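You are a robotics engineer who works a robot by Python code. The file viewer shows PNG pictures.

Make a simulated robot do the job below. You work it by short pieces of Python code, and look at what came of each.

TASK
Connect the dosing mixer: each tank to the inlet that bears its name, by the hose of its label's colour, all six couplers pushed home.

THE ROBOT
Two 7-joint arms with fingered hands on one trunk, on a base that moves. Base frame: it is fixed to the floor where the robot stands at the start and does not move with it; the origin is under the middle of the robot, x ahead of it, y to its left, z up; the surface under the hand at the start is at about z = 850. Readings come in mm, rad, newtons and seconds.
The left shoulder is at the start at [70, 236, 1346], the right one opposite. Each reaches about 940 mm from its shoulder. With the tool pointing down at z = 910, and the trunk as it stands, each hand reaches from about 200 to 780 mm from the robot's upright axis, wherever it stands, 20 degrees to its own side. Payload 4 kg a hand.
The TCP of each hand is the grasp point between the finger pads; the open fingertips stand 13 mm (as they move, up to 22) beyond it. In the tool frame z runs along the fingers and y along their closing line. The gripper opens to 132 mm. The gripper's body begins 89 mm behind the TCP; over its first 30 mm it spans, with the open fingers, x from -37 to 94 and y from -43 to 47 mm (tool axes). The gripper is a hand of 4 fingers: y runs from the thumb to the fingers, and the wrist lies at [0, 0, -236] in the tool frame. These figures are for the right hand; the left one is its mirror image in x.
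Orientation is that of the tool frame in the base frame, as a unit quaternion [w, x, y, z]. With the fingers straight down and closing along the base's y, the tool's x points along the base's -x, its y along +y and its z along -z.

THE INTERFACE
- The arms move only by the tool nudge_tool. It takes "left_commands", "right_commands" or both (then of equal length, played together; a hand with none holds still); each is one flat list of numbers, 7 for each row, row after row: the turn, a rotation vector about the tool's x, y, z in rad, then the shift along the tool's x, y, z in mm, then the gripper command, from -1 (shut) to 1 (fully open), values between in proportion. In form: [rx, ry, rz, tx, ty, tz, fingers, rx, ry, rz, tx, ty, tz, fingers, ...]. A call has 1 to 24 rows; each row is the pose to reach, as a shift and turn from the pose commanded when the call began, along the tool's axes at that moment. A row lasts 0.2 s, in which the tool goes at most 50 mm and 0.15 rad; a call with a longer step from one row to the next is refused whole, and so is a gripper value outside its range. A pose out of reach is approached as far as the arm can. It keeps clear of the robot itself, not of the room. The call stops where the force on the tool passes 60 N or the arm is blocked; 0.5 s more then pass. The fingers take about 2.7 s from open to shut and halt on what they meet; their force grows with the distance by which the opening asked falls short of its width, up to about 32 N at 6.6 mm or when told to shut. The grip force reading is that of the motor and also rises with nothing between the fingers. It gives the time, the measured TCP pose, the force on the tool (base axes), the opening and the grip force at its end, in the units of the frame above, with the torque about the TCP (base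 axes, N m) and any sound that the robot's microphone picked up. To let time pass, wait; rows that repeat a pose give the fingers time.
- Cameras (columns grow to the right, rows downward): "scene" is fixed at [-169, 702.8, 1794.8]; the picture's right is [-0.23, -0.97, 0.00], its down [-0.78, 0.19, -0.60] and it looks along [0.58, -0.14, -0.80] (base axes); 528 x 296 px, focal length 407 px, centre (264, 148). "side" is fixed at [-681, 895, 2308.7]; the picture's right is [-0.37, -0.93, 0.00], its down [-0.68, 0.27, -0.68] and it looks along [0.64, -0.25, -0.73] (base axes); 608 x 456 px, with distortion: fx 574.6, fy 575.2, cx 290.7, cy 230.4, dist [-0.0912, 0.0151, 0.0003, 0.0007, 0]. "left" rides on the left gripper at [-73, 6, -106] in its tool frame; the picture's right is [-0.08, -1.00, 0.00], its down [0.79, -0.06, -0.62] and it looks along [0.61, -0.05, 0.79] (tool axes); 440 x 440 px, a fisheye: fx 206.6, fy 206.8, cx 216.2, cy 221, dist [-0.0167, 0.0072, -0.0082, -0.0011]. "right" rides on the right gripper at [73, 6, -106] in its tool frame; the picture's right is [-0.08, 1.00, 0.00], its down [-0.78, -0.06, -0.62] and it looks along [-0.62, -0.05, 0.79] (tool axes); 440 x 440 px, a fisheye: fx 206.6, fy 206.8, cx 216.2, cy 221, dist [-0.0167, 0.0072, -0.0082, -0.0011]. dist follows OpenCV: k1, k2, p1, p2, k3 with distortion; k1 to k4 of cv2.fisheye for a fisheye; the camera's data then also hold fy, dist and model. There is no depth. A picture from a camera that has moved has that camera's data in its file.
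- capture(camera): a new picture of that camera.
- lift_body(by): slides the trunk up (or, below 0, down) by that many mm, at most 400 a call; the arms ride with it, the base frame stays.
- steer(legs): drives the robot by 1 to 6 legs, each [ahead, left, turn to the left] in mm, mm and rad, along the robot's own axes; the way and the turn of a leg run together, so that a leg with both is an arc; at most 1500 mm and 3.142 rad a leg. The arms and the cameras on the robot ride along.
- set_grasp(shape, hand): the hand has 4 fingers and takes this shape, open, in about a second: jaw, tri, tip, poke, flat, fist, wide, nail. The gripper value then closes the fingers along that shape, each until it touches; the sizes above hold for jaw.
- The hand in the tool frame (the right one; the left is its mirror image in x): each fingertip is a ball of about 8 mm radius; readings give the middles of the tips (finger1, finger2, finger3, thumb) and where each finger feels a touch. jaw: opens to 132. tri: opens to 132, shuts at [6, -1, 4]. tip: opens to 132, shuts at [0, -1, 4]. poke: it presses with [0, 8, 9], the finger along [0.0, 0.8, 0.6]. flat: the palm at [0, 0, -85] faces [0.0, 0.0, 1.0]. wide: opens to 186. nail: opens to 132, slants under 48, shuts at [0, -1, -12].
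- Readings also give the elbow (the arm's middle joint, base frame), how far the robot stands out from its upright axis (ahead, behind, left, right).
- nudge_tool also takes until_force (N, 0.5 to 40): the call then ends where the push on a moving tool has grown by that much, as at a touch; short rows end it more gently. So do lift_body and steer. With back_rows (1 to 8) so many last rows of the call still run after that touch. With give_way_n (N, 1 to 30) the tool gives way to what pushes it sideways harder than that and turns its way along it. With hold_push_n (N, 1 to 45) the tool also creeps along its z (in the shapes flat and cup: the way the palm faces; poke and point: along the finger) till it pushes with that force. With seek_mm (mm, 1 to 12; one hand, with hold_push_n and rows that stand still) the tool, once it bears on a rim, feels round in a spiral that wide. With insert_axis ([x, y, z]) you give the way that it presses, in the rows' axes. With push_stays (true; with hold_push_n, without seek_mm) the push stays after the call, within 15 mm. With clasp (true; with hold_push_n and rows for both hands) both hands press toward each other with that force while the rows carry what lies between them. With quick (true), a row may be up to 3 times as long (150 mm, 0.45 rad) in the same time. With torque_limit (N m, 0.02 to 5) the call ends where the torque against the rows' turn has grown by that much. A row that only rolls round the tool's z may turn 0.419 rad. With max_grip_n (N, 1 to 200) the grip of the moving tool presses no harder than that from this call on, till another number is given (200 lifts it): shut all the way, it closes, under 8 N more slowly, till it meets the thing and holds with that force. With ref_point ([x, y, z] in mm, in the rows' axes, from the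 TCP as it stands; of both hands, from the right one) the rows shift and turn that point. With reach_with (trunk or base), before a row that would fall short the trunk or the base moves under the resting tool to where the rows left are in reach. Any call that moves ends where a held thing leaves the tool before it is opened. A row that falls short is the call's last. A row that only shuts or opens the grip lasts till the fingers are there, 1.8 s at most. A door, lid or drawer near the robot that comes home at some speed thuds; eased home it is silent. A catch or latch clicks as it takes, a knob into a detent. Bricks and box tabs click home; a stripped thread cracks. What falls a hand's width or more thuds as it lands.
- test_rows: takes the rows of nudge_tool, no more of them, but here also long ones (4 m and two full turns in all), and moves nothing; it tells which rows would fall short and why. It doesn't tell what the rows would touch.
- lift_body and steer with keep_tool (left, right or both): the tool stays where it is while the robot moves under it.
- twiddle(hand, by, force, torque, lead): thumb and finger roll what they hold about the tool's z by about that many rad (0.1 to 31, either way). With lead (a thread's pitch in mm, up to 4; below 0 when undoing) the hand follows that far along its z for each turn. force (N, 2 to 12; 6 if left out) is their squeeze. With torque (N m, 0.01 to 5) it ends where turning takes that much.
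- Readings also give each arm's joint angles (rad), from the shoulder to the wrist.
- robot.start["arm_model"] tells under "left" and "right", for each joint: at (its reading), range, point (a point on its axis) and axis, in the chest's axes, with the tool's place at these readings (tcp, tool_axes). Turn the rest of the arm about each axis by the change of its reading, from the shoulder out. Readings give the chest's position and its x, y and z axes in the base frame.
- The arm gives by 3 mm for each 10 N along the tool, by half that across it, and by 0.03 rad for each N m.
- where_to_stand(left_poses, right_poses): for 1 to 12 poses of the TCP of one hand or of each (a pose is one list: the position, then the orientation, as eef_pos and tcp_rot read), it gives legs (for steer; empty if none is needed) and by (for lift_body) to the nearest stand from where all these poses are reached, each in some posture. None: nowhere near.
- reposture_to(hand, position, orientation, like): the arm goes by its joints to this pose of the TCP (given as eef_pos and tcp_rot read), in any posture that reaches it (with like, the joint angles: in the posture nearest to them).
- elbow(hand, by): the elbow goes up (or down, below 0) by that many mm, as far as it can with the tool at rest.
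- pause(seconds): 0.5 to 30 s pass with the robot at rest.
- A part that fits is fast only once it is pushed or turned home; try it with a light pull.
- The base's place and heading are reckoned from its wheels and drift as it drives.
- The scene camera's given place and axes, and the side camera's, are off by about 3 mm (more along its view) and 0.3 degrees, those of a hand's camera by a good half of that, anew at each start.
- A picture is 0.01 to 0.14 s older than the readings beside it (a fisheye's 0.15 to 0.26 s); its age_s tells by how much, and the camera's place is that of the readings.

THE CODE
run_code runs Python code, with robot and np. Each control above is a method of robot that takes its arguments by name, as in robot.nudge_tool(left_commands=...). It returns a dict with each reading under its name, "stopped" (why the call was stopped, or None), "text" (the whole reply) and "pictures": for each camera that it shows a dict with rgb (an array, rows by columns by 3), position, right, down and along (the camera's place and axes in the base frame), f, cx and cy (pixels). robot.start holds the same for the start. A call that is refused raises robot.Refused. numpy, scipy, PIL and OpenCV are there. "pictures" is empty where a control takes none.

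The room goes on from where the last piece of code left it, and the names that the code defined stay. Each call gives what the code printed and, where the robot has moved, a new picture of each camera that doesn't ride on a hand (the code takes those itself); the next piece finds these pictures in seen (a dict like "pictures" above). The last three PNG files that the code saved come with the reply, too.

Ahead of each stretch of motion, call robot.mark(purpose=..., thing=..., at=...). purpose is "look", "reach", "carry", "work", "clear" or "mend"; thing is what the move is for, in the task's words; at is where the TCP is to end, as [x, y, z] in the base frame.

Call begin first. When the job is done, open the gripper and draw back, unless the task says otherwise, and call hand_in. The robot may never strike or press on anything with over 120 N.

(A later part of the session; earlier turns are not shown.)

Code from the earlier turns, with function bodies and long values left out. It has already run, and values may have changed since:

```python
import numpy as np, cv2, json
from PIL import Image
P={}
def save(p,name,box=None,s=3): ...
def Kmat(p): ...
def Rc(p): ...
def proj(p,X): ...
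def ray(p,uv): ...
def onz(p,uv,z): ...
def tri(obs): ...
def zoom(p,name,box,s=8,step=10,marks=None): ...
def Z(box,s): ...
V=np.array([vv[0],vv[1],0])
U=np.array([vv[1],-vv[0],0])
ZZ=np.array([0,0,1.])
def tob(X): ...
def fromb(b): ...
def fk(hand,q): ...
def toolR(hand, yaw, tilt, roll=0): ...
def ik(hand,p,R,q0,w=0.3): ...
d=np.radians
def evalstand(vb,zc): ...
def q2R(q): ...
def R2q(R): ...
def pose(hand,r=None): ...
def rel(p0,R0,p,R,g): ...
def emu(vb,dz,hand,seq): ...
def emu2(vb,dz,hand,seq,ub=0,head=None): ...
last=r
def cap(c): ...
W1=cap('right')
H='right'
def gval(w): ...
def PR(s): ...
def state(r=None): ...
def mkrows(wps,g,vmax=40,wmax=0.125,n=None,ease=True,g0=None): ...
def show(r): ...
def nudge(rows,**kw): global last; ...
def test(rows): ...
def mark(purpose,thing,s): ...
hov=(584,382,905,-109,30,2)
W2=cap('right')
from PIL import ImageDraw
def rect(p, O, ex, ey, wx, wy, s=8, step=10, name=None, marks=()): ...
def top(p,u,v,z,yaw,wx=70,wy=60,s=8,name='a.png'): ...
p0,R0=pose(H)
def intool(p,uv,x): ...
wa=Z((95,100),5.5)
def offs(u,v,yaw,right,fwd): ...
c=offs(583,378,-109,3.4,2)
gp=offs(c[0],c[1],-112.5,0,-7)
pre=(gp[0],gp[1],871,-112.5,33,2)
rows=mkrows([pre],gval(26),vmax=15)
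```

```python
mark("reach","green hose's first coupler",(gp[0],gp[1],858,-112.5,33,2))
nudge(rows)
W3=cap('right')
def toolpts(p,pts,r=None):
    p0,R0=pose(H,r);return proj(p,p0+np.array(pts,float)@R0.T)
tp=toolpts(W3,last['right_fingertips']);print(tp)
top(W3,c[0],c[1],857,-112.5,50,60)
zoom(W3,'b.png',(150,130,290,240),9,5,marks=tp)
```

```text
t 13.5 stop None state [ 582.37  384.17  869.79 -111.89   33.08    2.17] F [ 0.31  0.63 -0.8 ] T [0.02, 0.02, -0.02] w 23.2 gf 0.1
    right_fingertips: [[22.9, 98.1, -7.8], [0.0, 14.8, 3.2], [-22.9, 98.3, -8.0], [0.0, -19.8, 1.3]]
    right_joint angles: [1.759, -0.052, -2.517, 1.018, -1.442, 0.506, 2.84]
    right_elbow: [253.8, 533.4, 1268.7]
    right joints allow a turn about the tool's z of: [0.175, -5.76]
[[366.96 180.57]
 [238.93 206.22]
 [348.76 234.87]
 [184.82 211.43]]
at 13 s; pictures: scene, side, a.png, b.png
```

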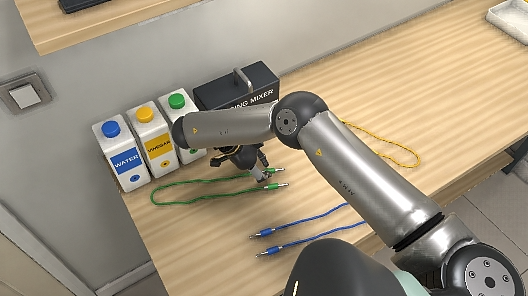

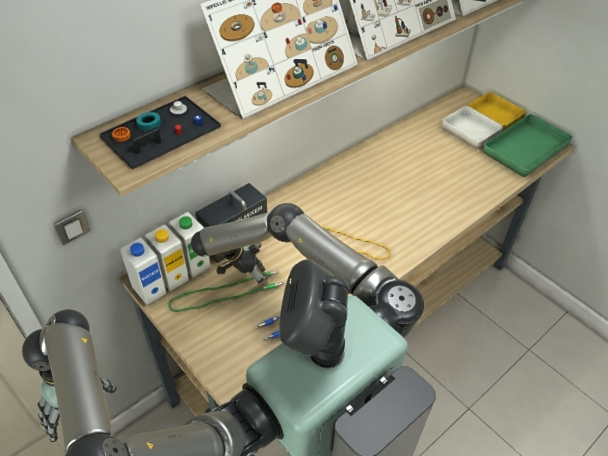

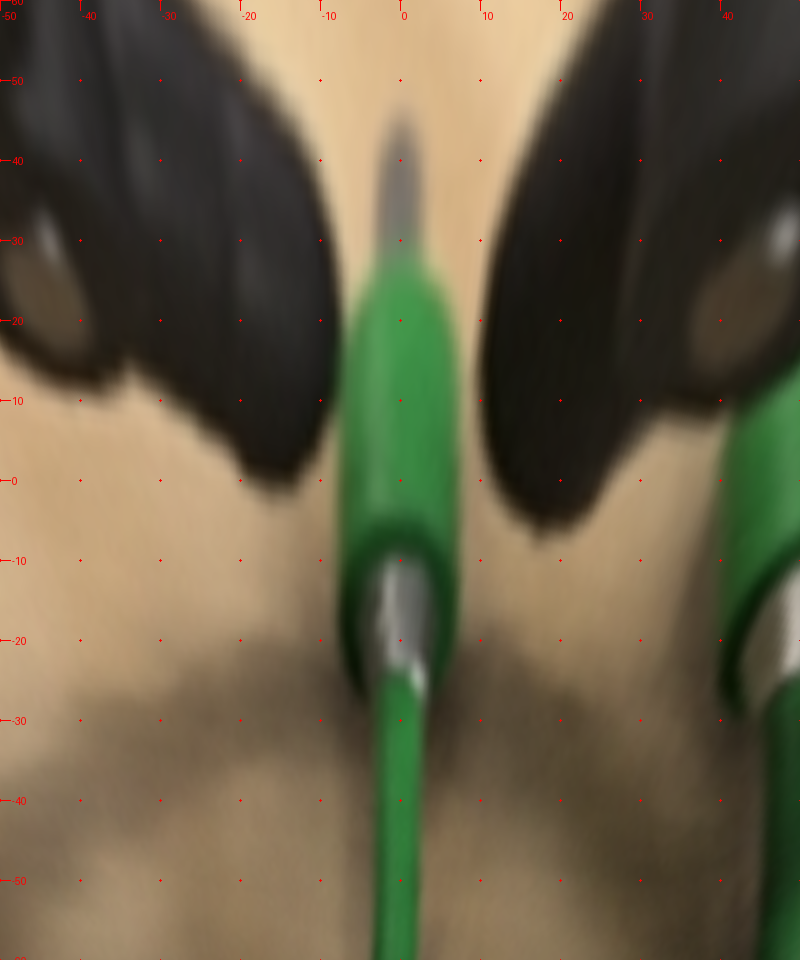

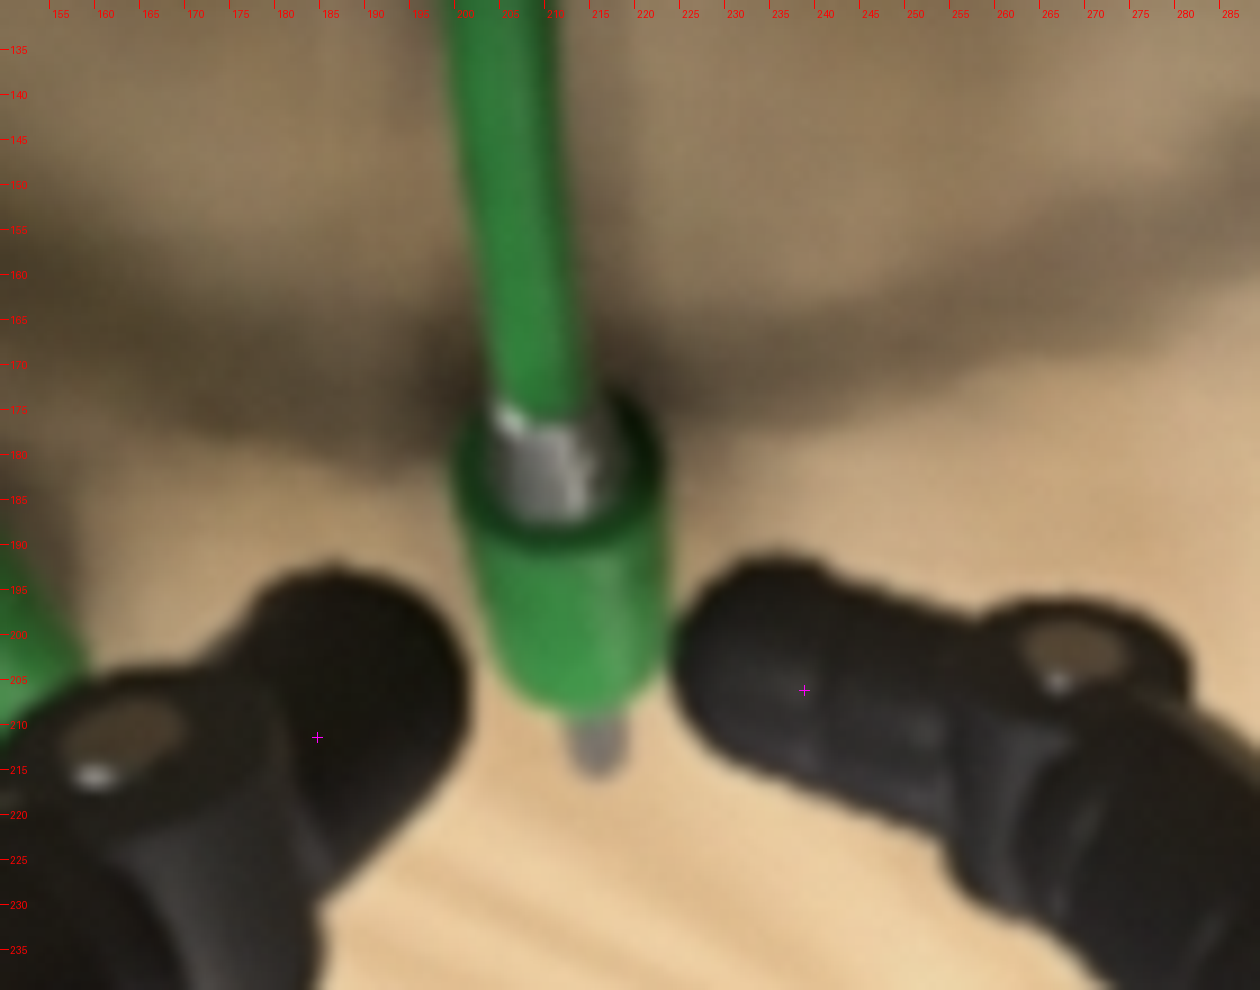

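```python
r=robot.capture(camera='right');W3=r['pictures']['right'];print(r['text'])
if 'right_fingertips' in r: last=r
tp=toolpts(W3,last['right_fingertips'])
zoom(W3,'b.png',(150,130,290,240),9,5,marks=tp)
```

```text
taken
at 13 s; pictures: b.png
```

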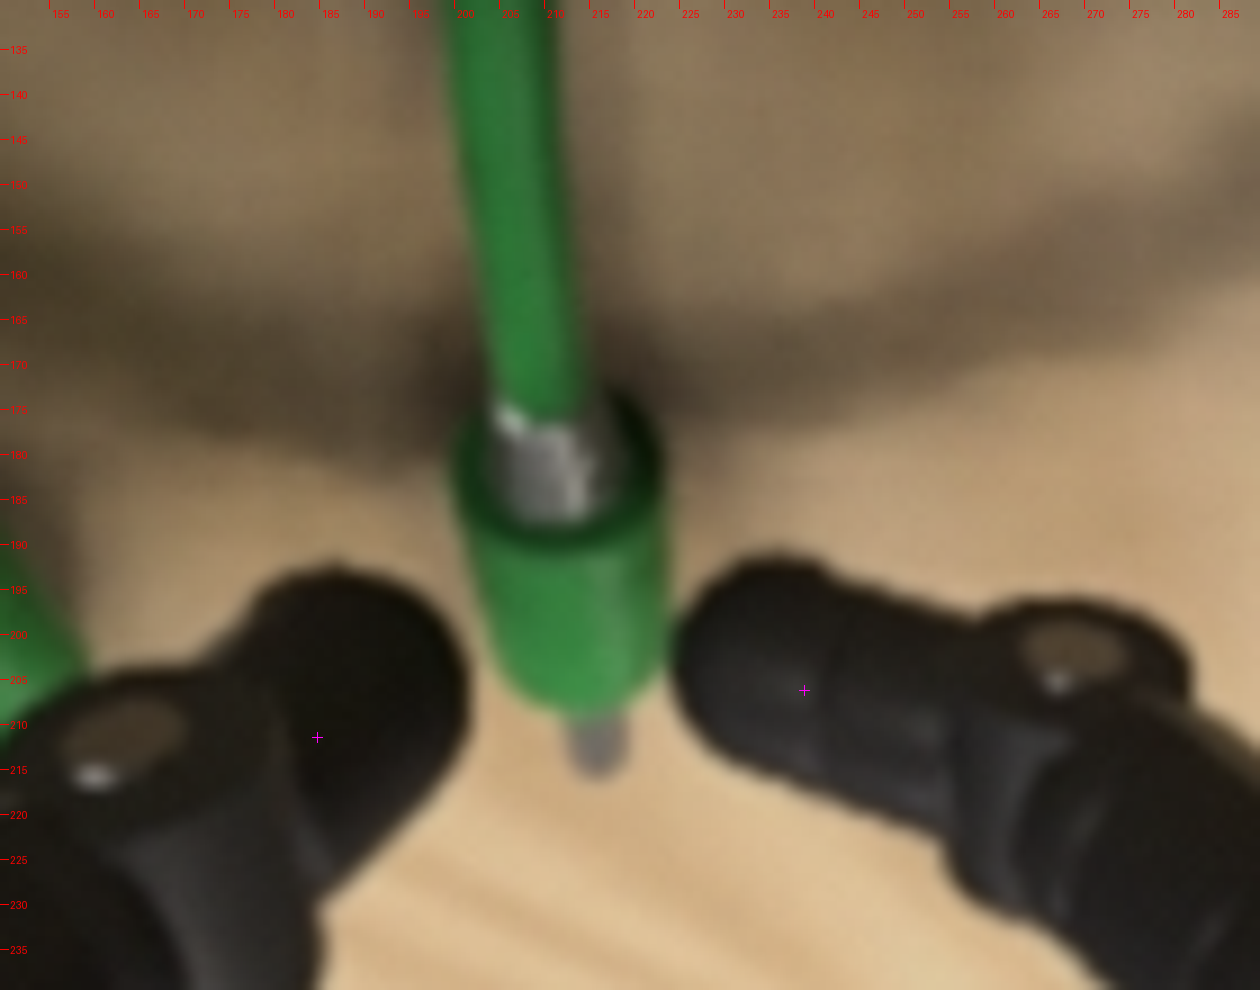

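```python
def lin(wps,g):
    p0,R0=pose(H);return [float(v) for w in wps for v in rel(p0,R0,*PR(w),g)]
zs=[869.5,868.5,865,861,858,856,854,852,850]
r=nudge(lin([(gp[0],gp[1],z,-112.5,33,2) for z in zs],gval(29)),until_force=2.5)
W4=cap('right');tp=toolpts(W4,last['right_fingertips'])
zoom(W4,'b.png',(150,150,290,260),9,5,marks=tp)
```

```text
t 15.1 stop stopped in row 5 (right hand): the force on the tool changed by as much as was asked; the commanded pose now lies on the row's line, as far along as the tool got state [ 582.22  382.88  862.59 -112.68   32.89    2.05] F [-0.89  0.19  1.9 ] T [0.04, 0.0, 0.0] w 30.1 gf 0.0
    right_fingertips: [[22.9, 98.1, -7.8], [0.4, 23.2, 4.4], [-23.0, 98.9, -9.3], [0.1, -24.2, 4.2]]
    right_touch: [-, -, -, [5.5, -26.5, 14.7]]
    right_joint angles: [1.742, -0.052, -2.515, 0.998, -1.443, 0.506, 2.843]
    right_elbow: [253.5, 529.8, 1260.0]
    right joints allow a turn about the tool's z of: [0.175, -5.76]
    stopped in row 5 (right hand): the force on the tool changed by as much as was asked; the commanded pose now lies on the row's line, as far along as the tool got
at 15 s; pictures: scene, side, b.png
```

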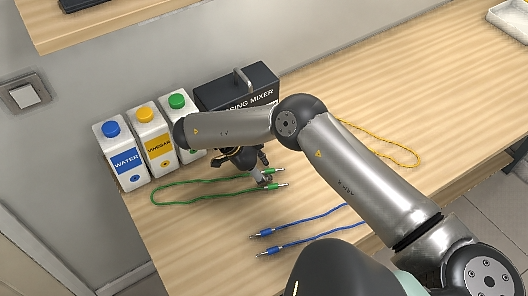

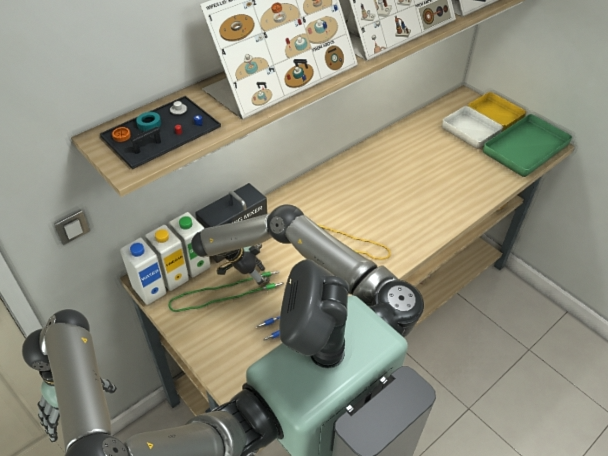

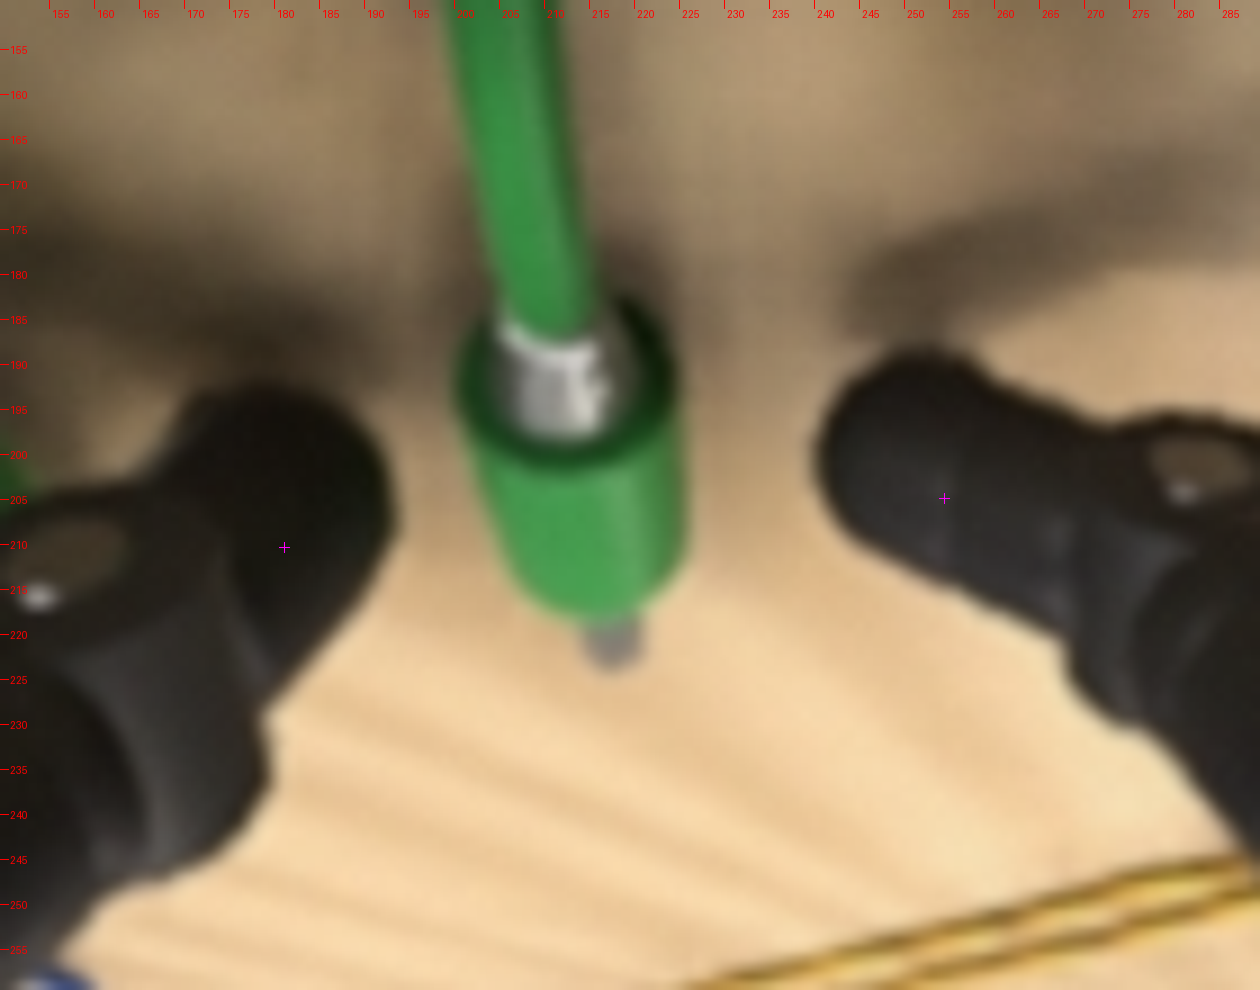

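```python
s=state();a=np.array([np.cos(d(s[3])),np.sin(d(s[3])),0])
rf=tob(onz(W4,np.array([212.4,192.5]),857.3));print('rear face rel. pinch: along',(rf-s[:3])@a,'left',(rf-s[:3])@np.cross(ZZ,a))
robot.mark(purpose="reach",thing="green hose's first coupler",at=[float(x) for x in pose(H)[0]])
r=nudge([0,0,0,0,0,0,-1]*2)
W5=cap('right');tp=toolpts(W5,last['right_fingertips'])
zoom(W5,'b.png',(150,150,290,260),9,5,marks=tp)
```

```text
rear face rel. pinch: along -11.438074913073828 left -1.480036153027741
t 17.0 stop None state [ 582.41  383.76  860.49 -112.68   32.89    2.05] F [ 0.73 -0.03 -0.2 ] T [0.0, 0.0, -0.02] w 10.4 gf 14.5
    right_mean force: [-0.09, -0.02, 0.67]
    right_fingertips: [[22.8, 87.9, -0.7], [0.0, 12.0, 4.7], [-22.7, 87.2, -1.0], [0.7, -13.8, 3.1]]
    right_touch: [-, [1.3, 7.7, 6.2], -, [0.6, -6.6, 4.8]]
    right_joint angles: [1.74, -0.054, -2.517, 0.993, -1.442, 0.506, 2.841]
    right_elbow: [252.2, 533.8, 1260.8]
    right joints allow a turn about the tool's z of: [0.175, -5.76]
at 17 s; pictures: scene, side, b.png
```

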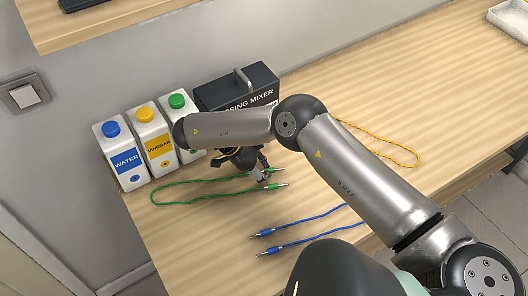

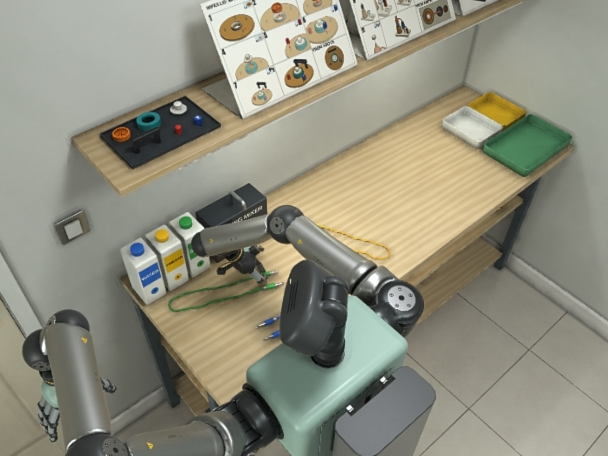

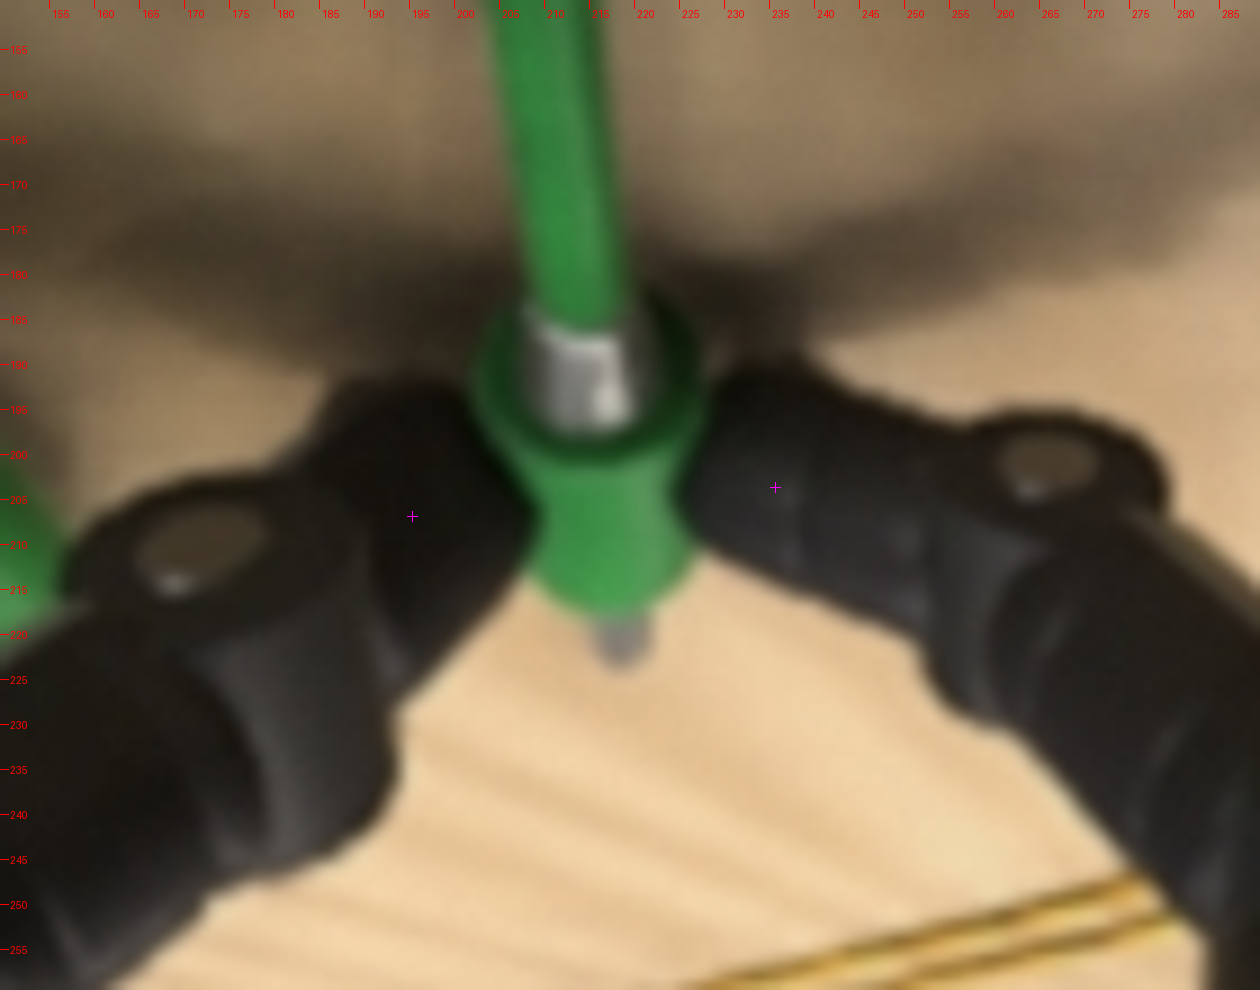

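```python
for w in (W2,W3,W4,W5): print(tob(w['position']),tob(w['along'])*100)
a1=zoom(P['scene'],None,(240,150,300,200),10);a2=zoom(seen['scene'],None,(240,150,300,200),10)
im=Image.new('RGB',(1200,500));im.paste(a1,(0,0));im.paste(a2,(600,0));im.save('a.png')
def bright(p,g=0.55):
    q=dict(p);q['rgb']=(255*(p['rgb']/255.)**g).astype(np.uint8);return q
a1=zoom(bright(W4),None,(185,170,245,230),11,5);a2=zoom(bright(W5),None,(185,170,245,230),11,5)
im=Image.new('RGB',(1320,660));im.paste(a1,(0,0));im.paste(a2,(660,0));im.save('b.png')
save(bright(W5),'c.png',None,2.5)
```

```text
[625.08 490.33 964.3 ] [-33.96 -86.41 -37.16]
[632.78 495.47 921.6 ] [-38.65 -86.32 -32.49]
[632.44 493.79 913.8 ] [-39.73 -85.71 -32.8 ]
[633.04 494.01 913.4 ] [-39.68 -85.72 -32.83]
at 17 s; pictures: a.png, b.png, c.png
```

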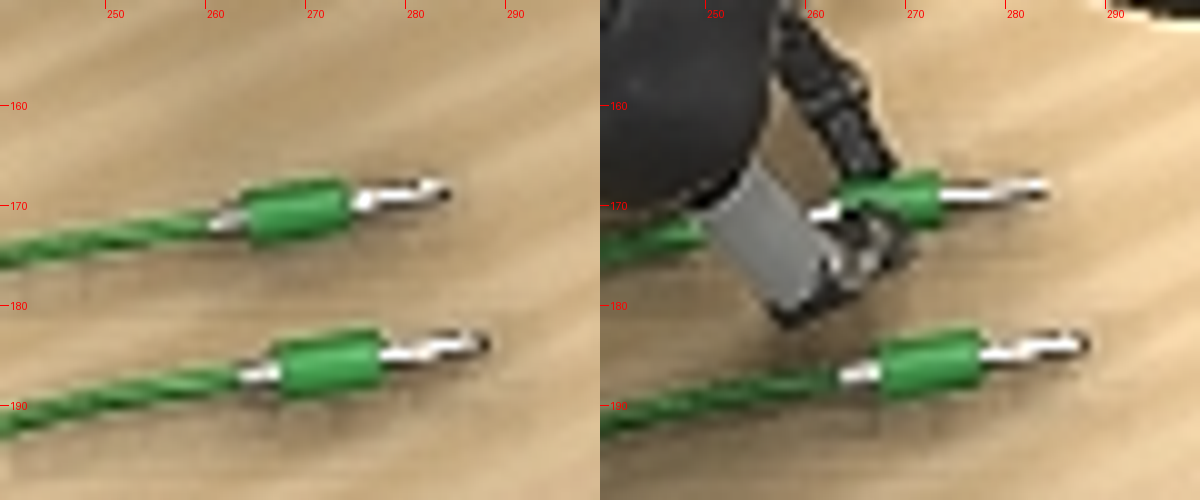

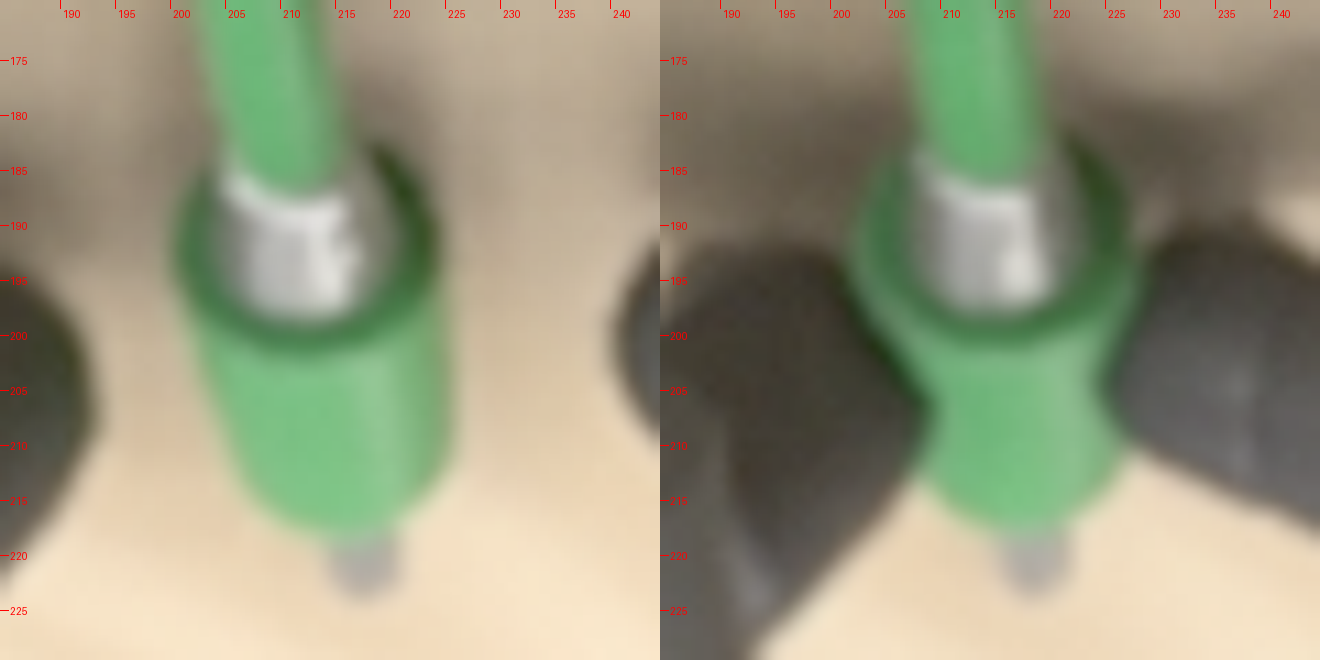

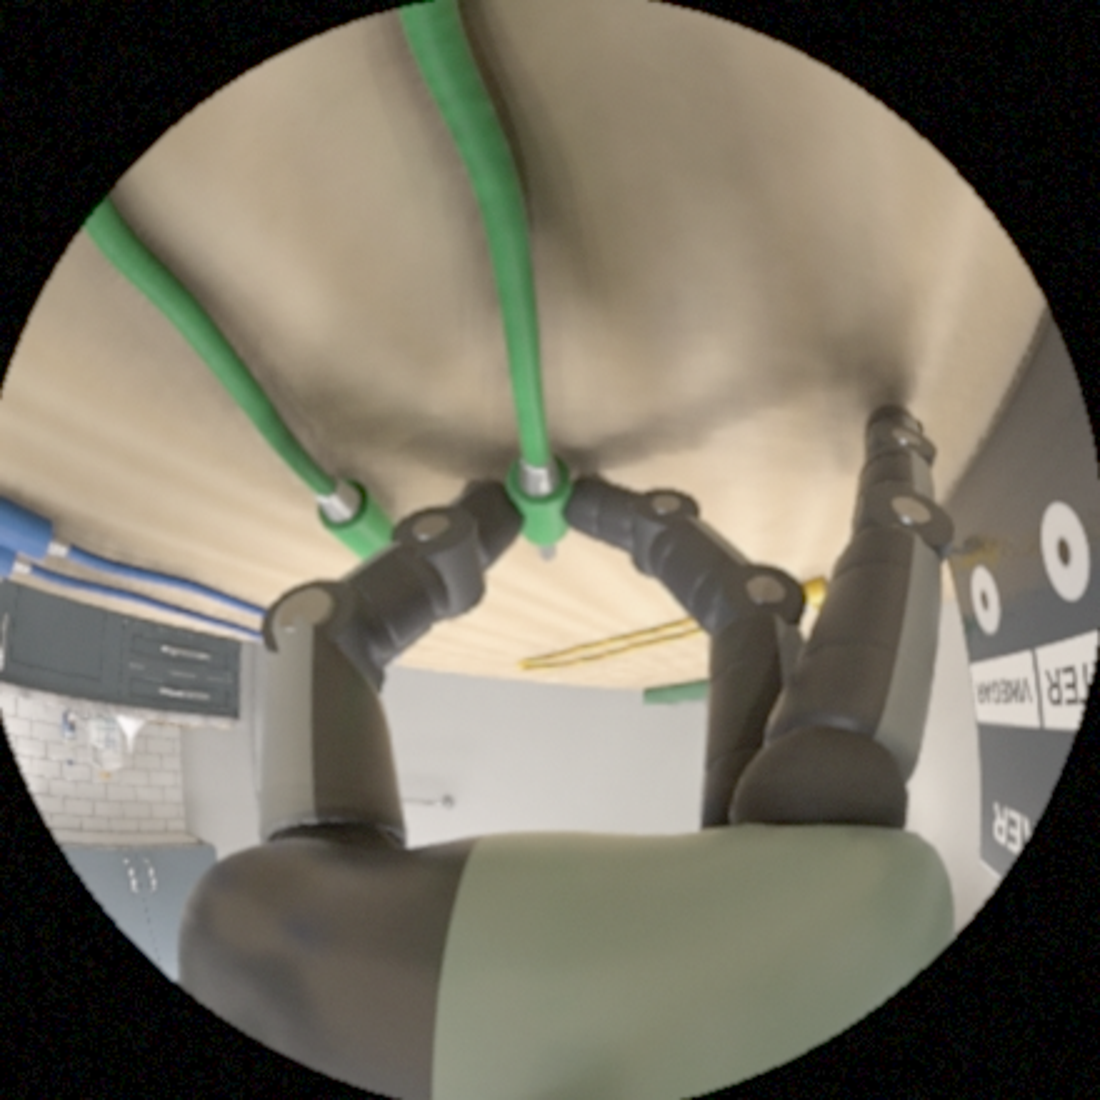

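```python
s=state()
so=(654,433,902,0,33,2)
rows=mkrows([(s[0],s[1],s[2]+14,s[3],33,2),(584,390,897,-100,33,2),(598,410,906,-60,33,2),(628,428,904,-20,33,2),so],-1,vmax=14)
print(len(rows)//7);t=robot.test_rows(right_commands=rows)['text'];print(t)
if 'every row' in t:
    mark("carry","green hose's first coupler to the SOAP inlet",so)
    nudge(rows)
    W6=cap('right');save(bright(W6,.8),'a.png',None,2.5);zoom(bright(W6,.8),'b.png',(175,165,265,255),11,5)
```

```text
21
every row is in reach
right fingertips at the last pose, as now bent (base frame): [[436.0, 693.0, 900.0], [481.0, 628.0, 905.0], [473.0, 704.0, 925.0], [488.0, 603.0, 905.0]]
t 22.2 stop stopped in row 21 (right hand): the held thing left the tool; the commanded pose is now the measured one state [653.46 433.15 904.29  -0.42  33.01   2.04] F [ 0.35 -0.54  0.6 ] T [0.0, -0.01, -0.04] w 0.0 gf 2.7
    right_fingertips: [[23.3, 101.0, -10.8], [-0.6, 5.8, 5.0], [-22.9, 101.4, -11.4], [-0.6, -9.4, 3.4]]
    right_joint angles: [1.878, 0.628, -2.18, 1.803, -0.824, -0.365, 1.119]
    right_elbow: [266.4, 304.5, 1302.6]
    right joints allow a turn about the tool's z of: [2.094, -4.189]
    stopped in row 21 (right hand): the held thing left the tool; the commanded pose is now the measured one
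at 22 s; pictures: scene, side, a.png, b.png
```

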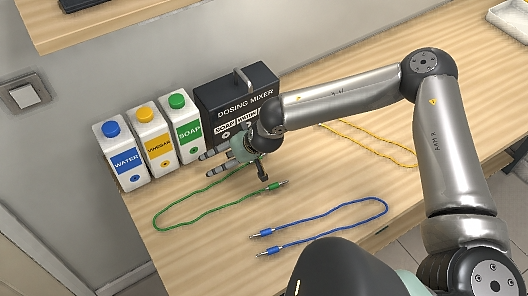

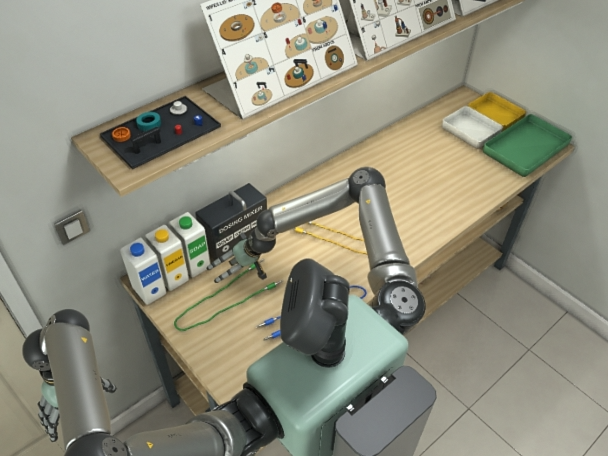

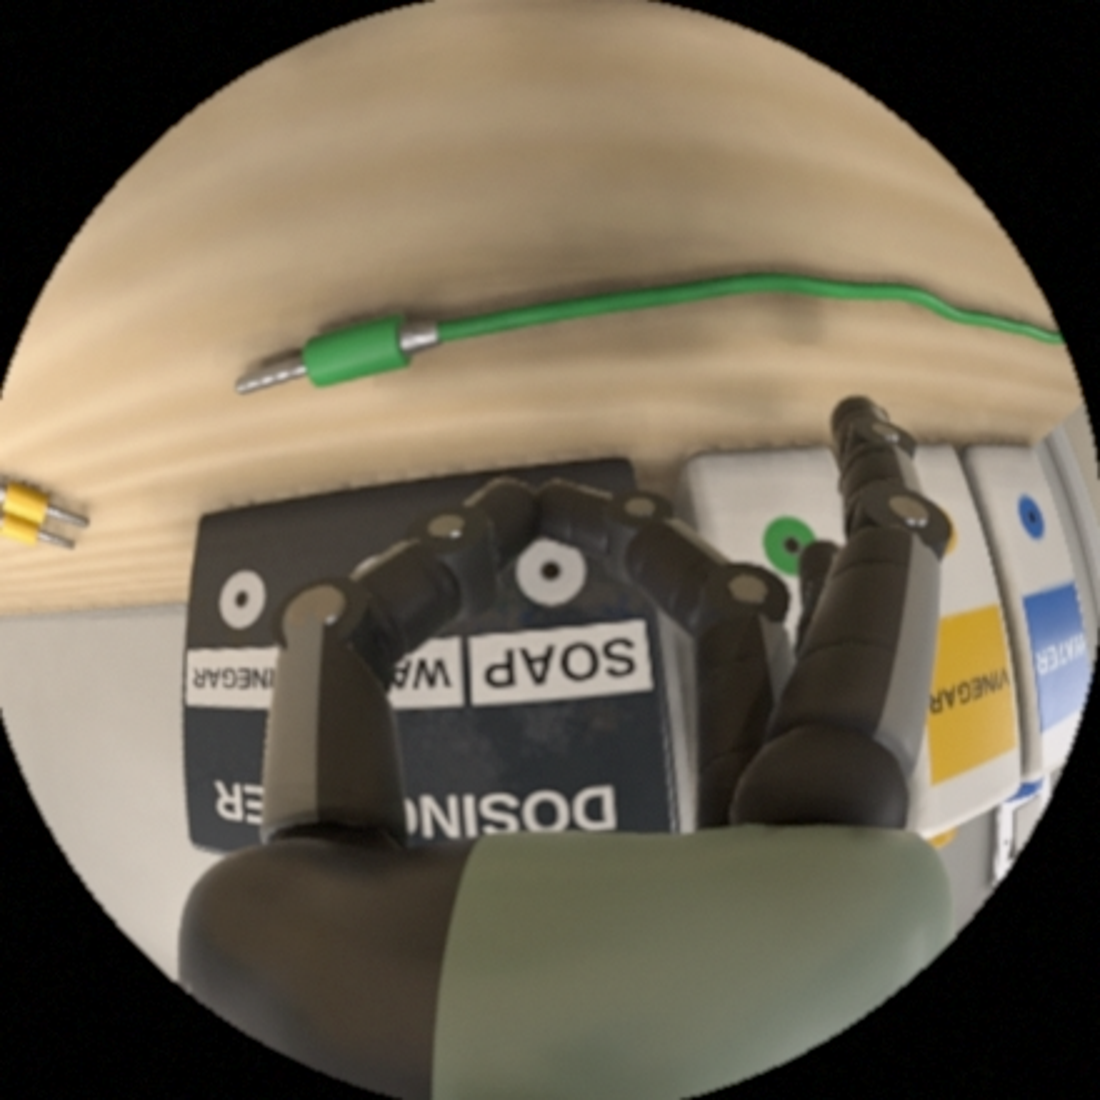

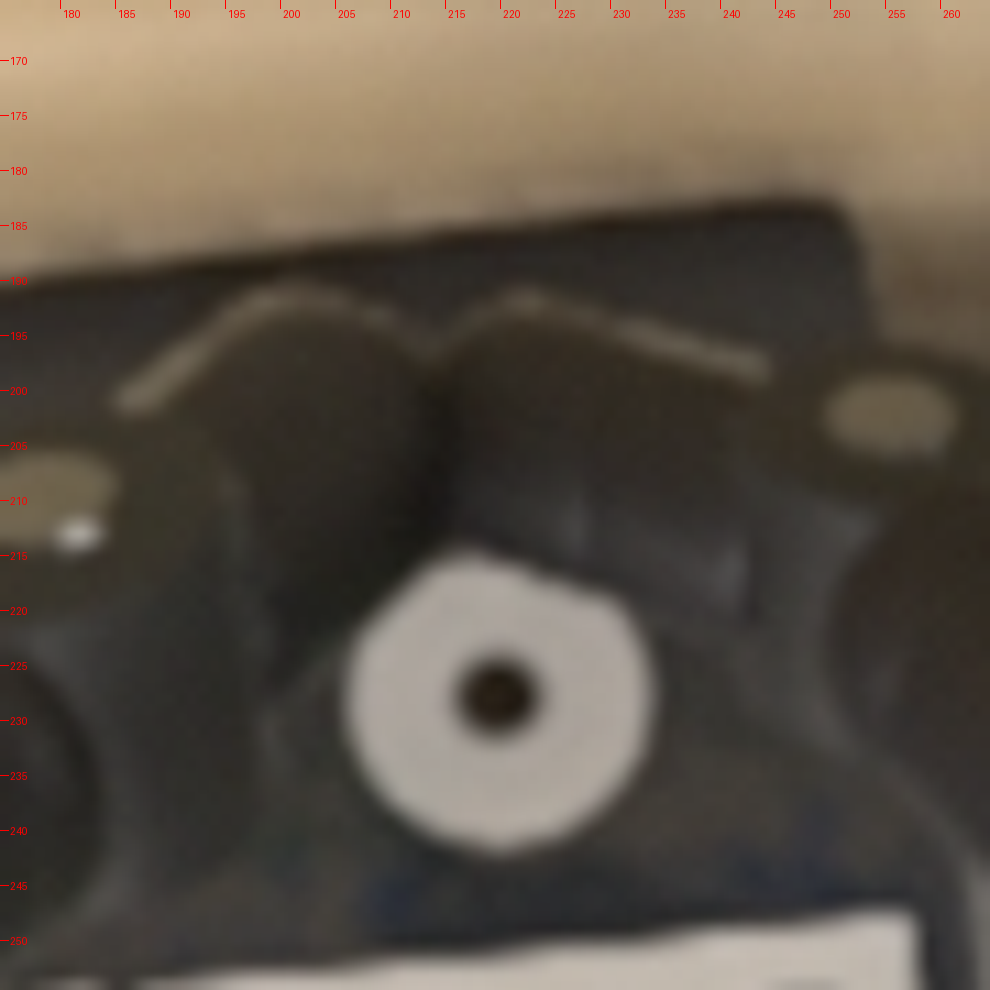

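```python
S1=seen['scene']
def plan(p,name=None,z=853,s=1.6): return rect(p,(530,400,z),(0,-1,0),(1,0,0),380,260,s,50,name=name)
i1=plan(P['scene']);i2=plan(S1)
im=Image.new('RGB',(i1.width,i1.height*2));im.paste(i1,(0,0));im.paste(i2,(0,i1.height));im.save('a.png')
rect(W6,(640,420,857.4),(0,-1,0),(1,0,0),110,60,6,name='b.png')
```

```text
at 22 s; pictures: a.png, b.png
```

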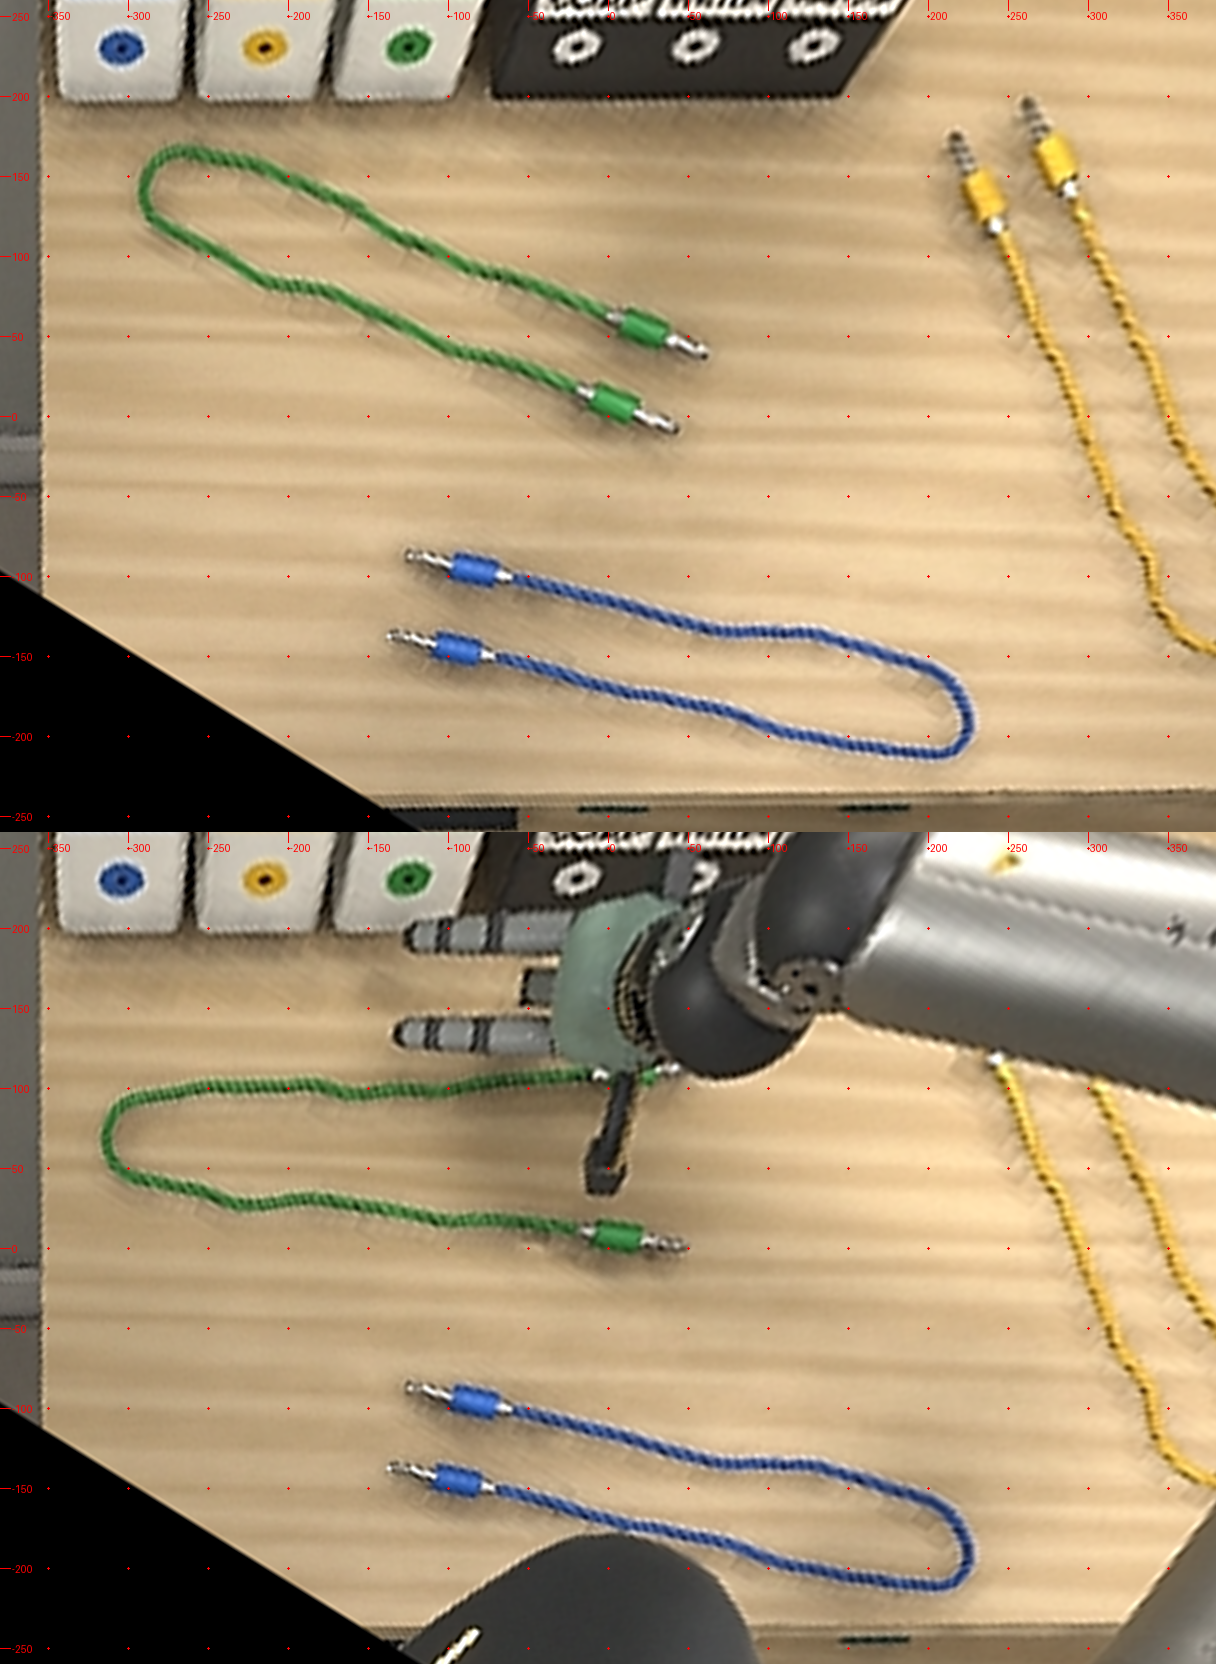

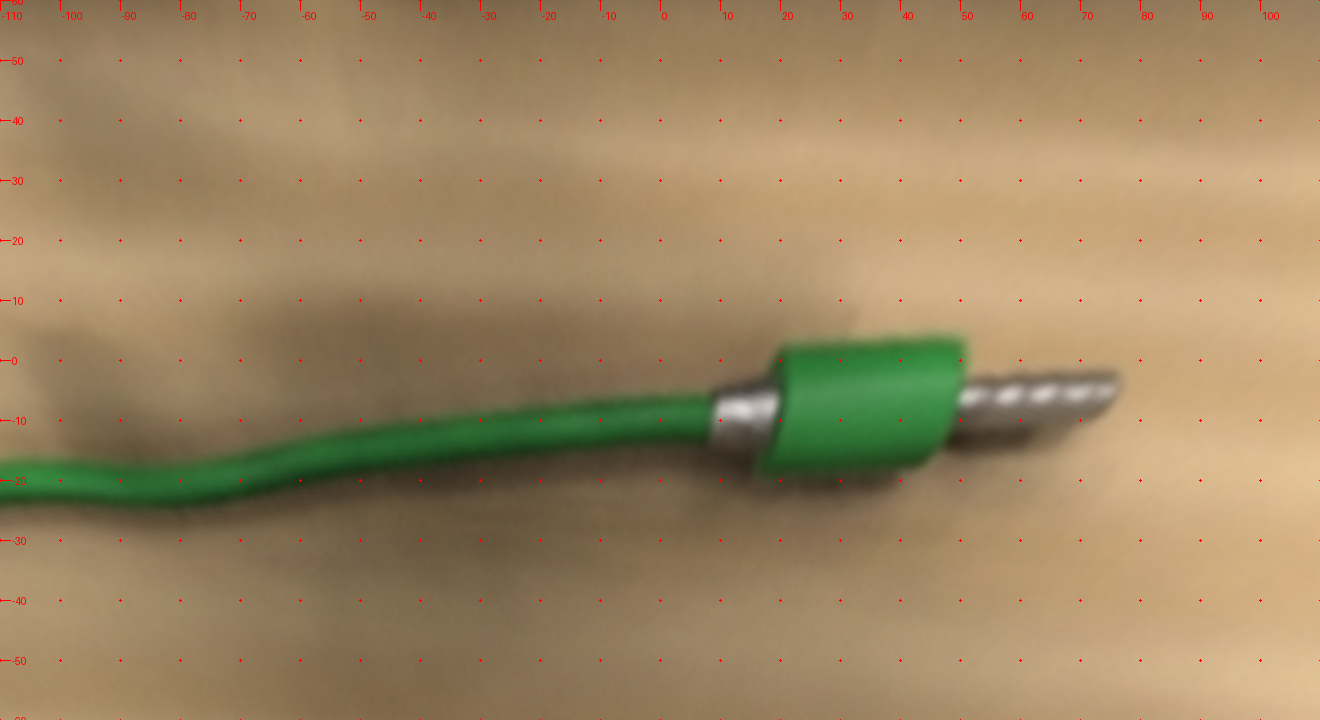

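```python
def blob(p,uv,r=4,dark=True):
    g=p['rgb'].astype(float).sum(2);u,v=uv
    for it in range(5):
        u0,v0=int(round(u)),int(round(v));ys,xs=np.mgrid[v0-r-1:v0+r+2,u0-r-1:u0+r+2];m=np.hypot(xs-u,ys-v)<=r
        q=g[ys,xs];w=(np.percentile(q[m],80)-q) if dark else (q-np.percentile(q[m],20));w=np.clip(w,0,None)*m
        u,v=(w*xs).sum()/w.sum(),(w*ys).sum()/w.sum()
    return np.array([u,v])
PO={'mS':[(W1,wa(296,778)),(W6,blob(W6,(219.8,227.9),7))],
'mW':[(W1,wa(183,781)),(W2,blob(W2,(400.7,165.9),5)),(W5,blob(W5,(425,220),6))],
'mV':[(W5,blob(W5,(393.5,239.5),3)),(W6,blob(W6,(96,239),5))],
'tS':[(W1,wa(473,770)),(W6,blob(W6,(316.3,217.8),6))],
'tW':[(W1,wa(799,753)),(W6,blob(W6,(412,206),3))]}
for k,o in PO.items():
    X,e=tri(o);print(k,tob(X),e,[np.round(uv,1) for _,uv in o])
print(tob(onz(W6,np.array([219.,185.7]),850)))
```

```text
mS [721.39 432.99 897.99] [array([ 0.1, -0. ]), array([-0.,  0.])] [array([148.3, 241. ]), array([219.9, 227.9])]
mW [726.34 357.84 896.77] [array([-0.5,  1. ]), array([ 0. , -0.6]), array([-0.2,  0.3])] [array([127.8, 241.5]), array([400.6, 166.5]), array([425.1, 220.4])]
mV [724.22 290.82 897.06] [array([0.2, 0.2]), array([-0. , -0.2])] [array([393.3, 239.5]), array([ 96.2, 239.2])]
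tS [717.6 534.1 901.3] [array([ 0.1, -0.1]), array([-0.,  0.])] [array([180.5, 239.5]), array([319.4, 219.6])]
tW [720.64 701.91 897.78] [array([ 0.1, -0.2]), array([-0.1,  0.1])] [array([239.8, 236.4]), array([412.4, 206.3])]
[725.28 436.   850.  ]
at 22 s; pictures: none, as the robot has not moved
```

```python
def multi(wps,ws):
    p0,R0=pose(H);return [float(v) for w,o in zip(wps,ws) for v in rel(p0,R0,*PR(w),gval(o))]
def path(wps,ws,w0,vmax=30,wmax=0.125):
    rows=np.array(mkrows(wps,0,vmax=vmax,wmax=wmax)).reshape(-1,7)
    N=len(rows);rows[:,6]=[gval(np.interp((i+1)/N,np.linspace(0,1,len(ws)+1),[w0]+list(ws))) for i in range(N)]
    return [float(x) for x in rows.ravel()]
r1=path([(640,385,895,-22,30,2),(634.5,368,880,-35,28,1.5),(634.5,368,863,-35,28,1.5)],[44,44,44],30,vmax=12)
drag=[];ws=[]
for t in np.linspace(0,1,11)[1:]:
    F=np.array([651.7,392.6])+(np.array([609,395])-np.array([651.7,392.6]))*t;yw=-35-45*t;w=44-13*t;h=w/2+8
    G=F-h*np.array([-np.sin(d(yw)),np.cos(d(yw))]);drag.append((G[0],G[1],863,yw,28,1.5));ws.append(w)
rows=r1+multi(drag,ws);print(len(rows)//7)
t=robot.test_rows(right_commands=rows)['text'];print(t)
if 'every row' in t:
    mark("mend","green hose's first coupler",drag[-1])
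    nudge(rows)
    W7=cap('right');save(bright(W7,.8),'a.png',None,2);s=state();top(W7,s[0],s[1],857.4,s[3],60,60,name='b.png')
```

```text
20
every row is in reach
right fingertips at the last pose, as now bent (base frame): [[511.0, 627.0, 869.0], [440.0, 557.0, 863.0], [529.0, 591.0, 890.0], [426.0, 550.0, 863.0]]
t 26.7 stop None state [586.12 390.95 863.4  -79.84  27.98   1.46] F [ 0.06 -0.44 -0.1 ] T [0.02, 0.05, 0.04] w 30.1 gf 0.1
    right_fingertips: [[23.0, 101.7, -12.4], [-0.5, 23.2, 4.6], [-23.2, 101.9, -11.8], [0.6, -24.6, 2.3]]
    right_joint angles: [1.805, 0.204, -2.257, 1.442, -1.375, 0.031, 2.583]
    right_elbow: [272.5, 454.1, 1287.3]
    right joints allow a turn about the tool's z of: [0.349, -5.585]
at 27 s; pictures: scene, side, a.png, b.png
```

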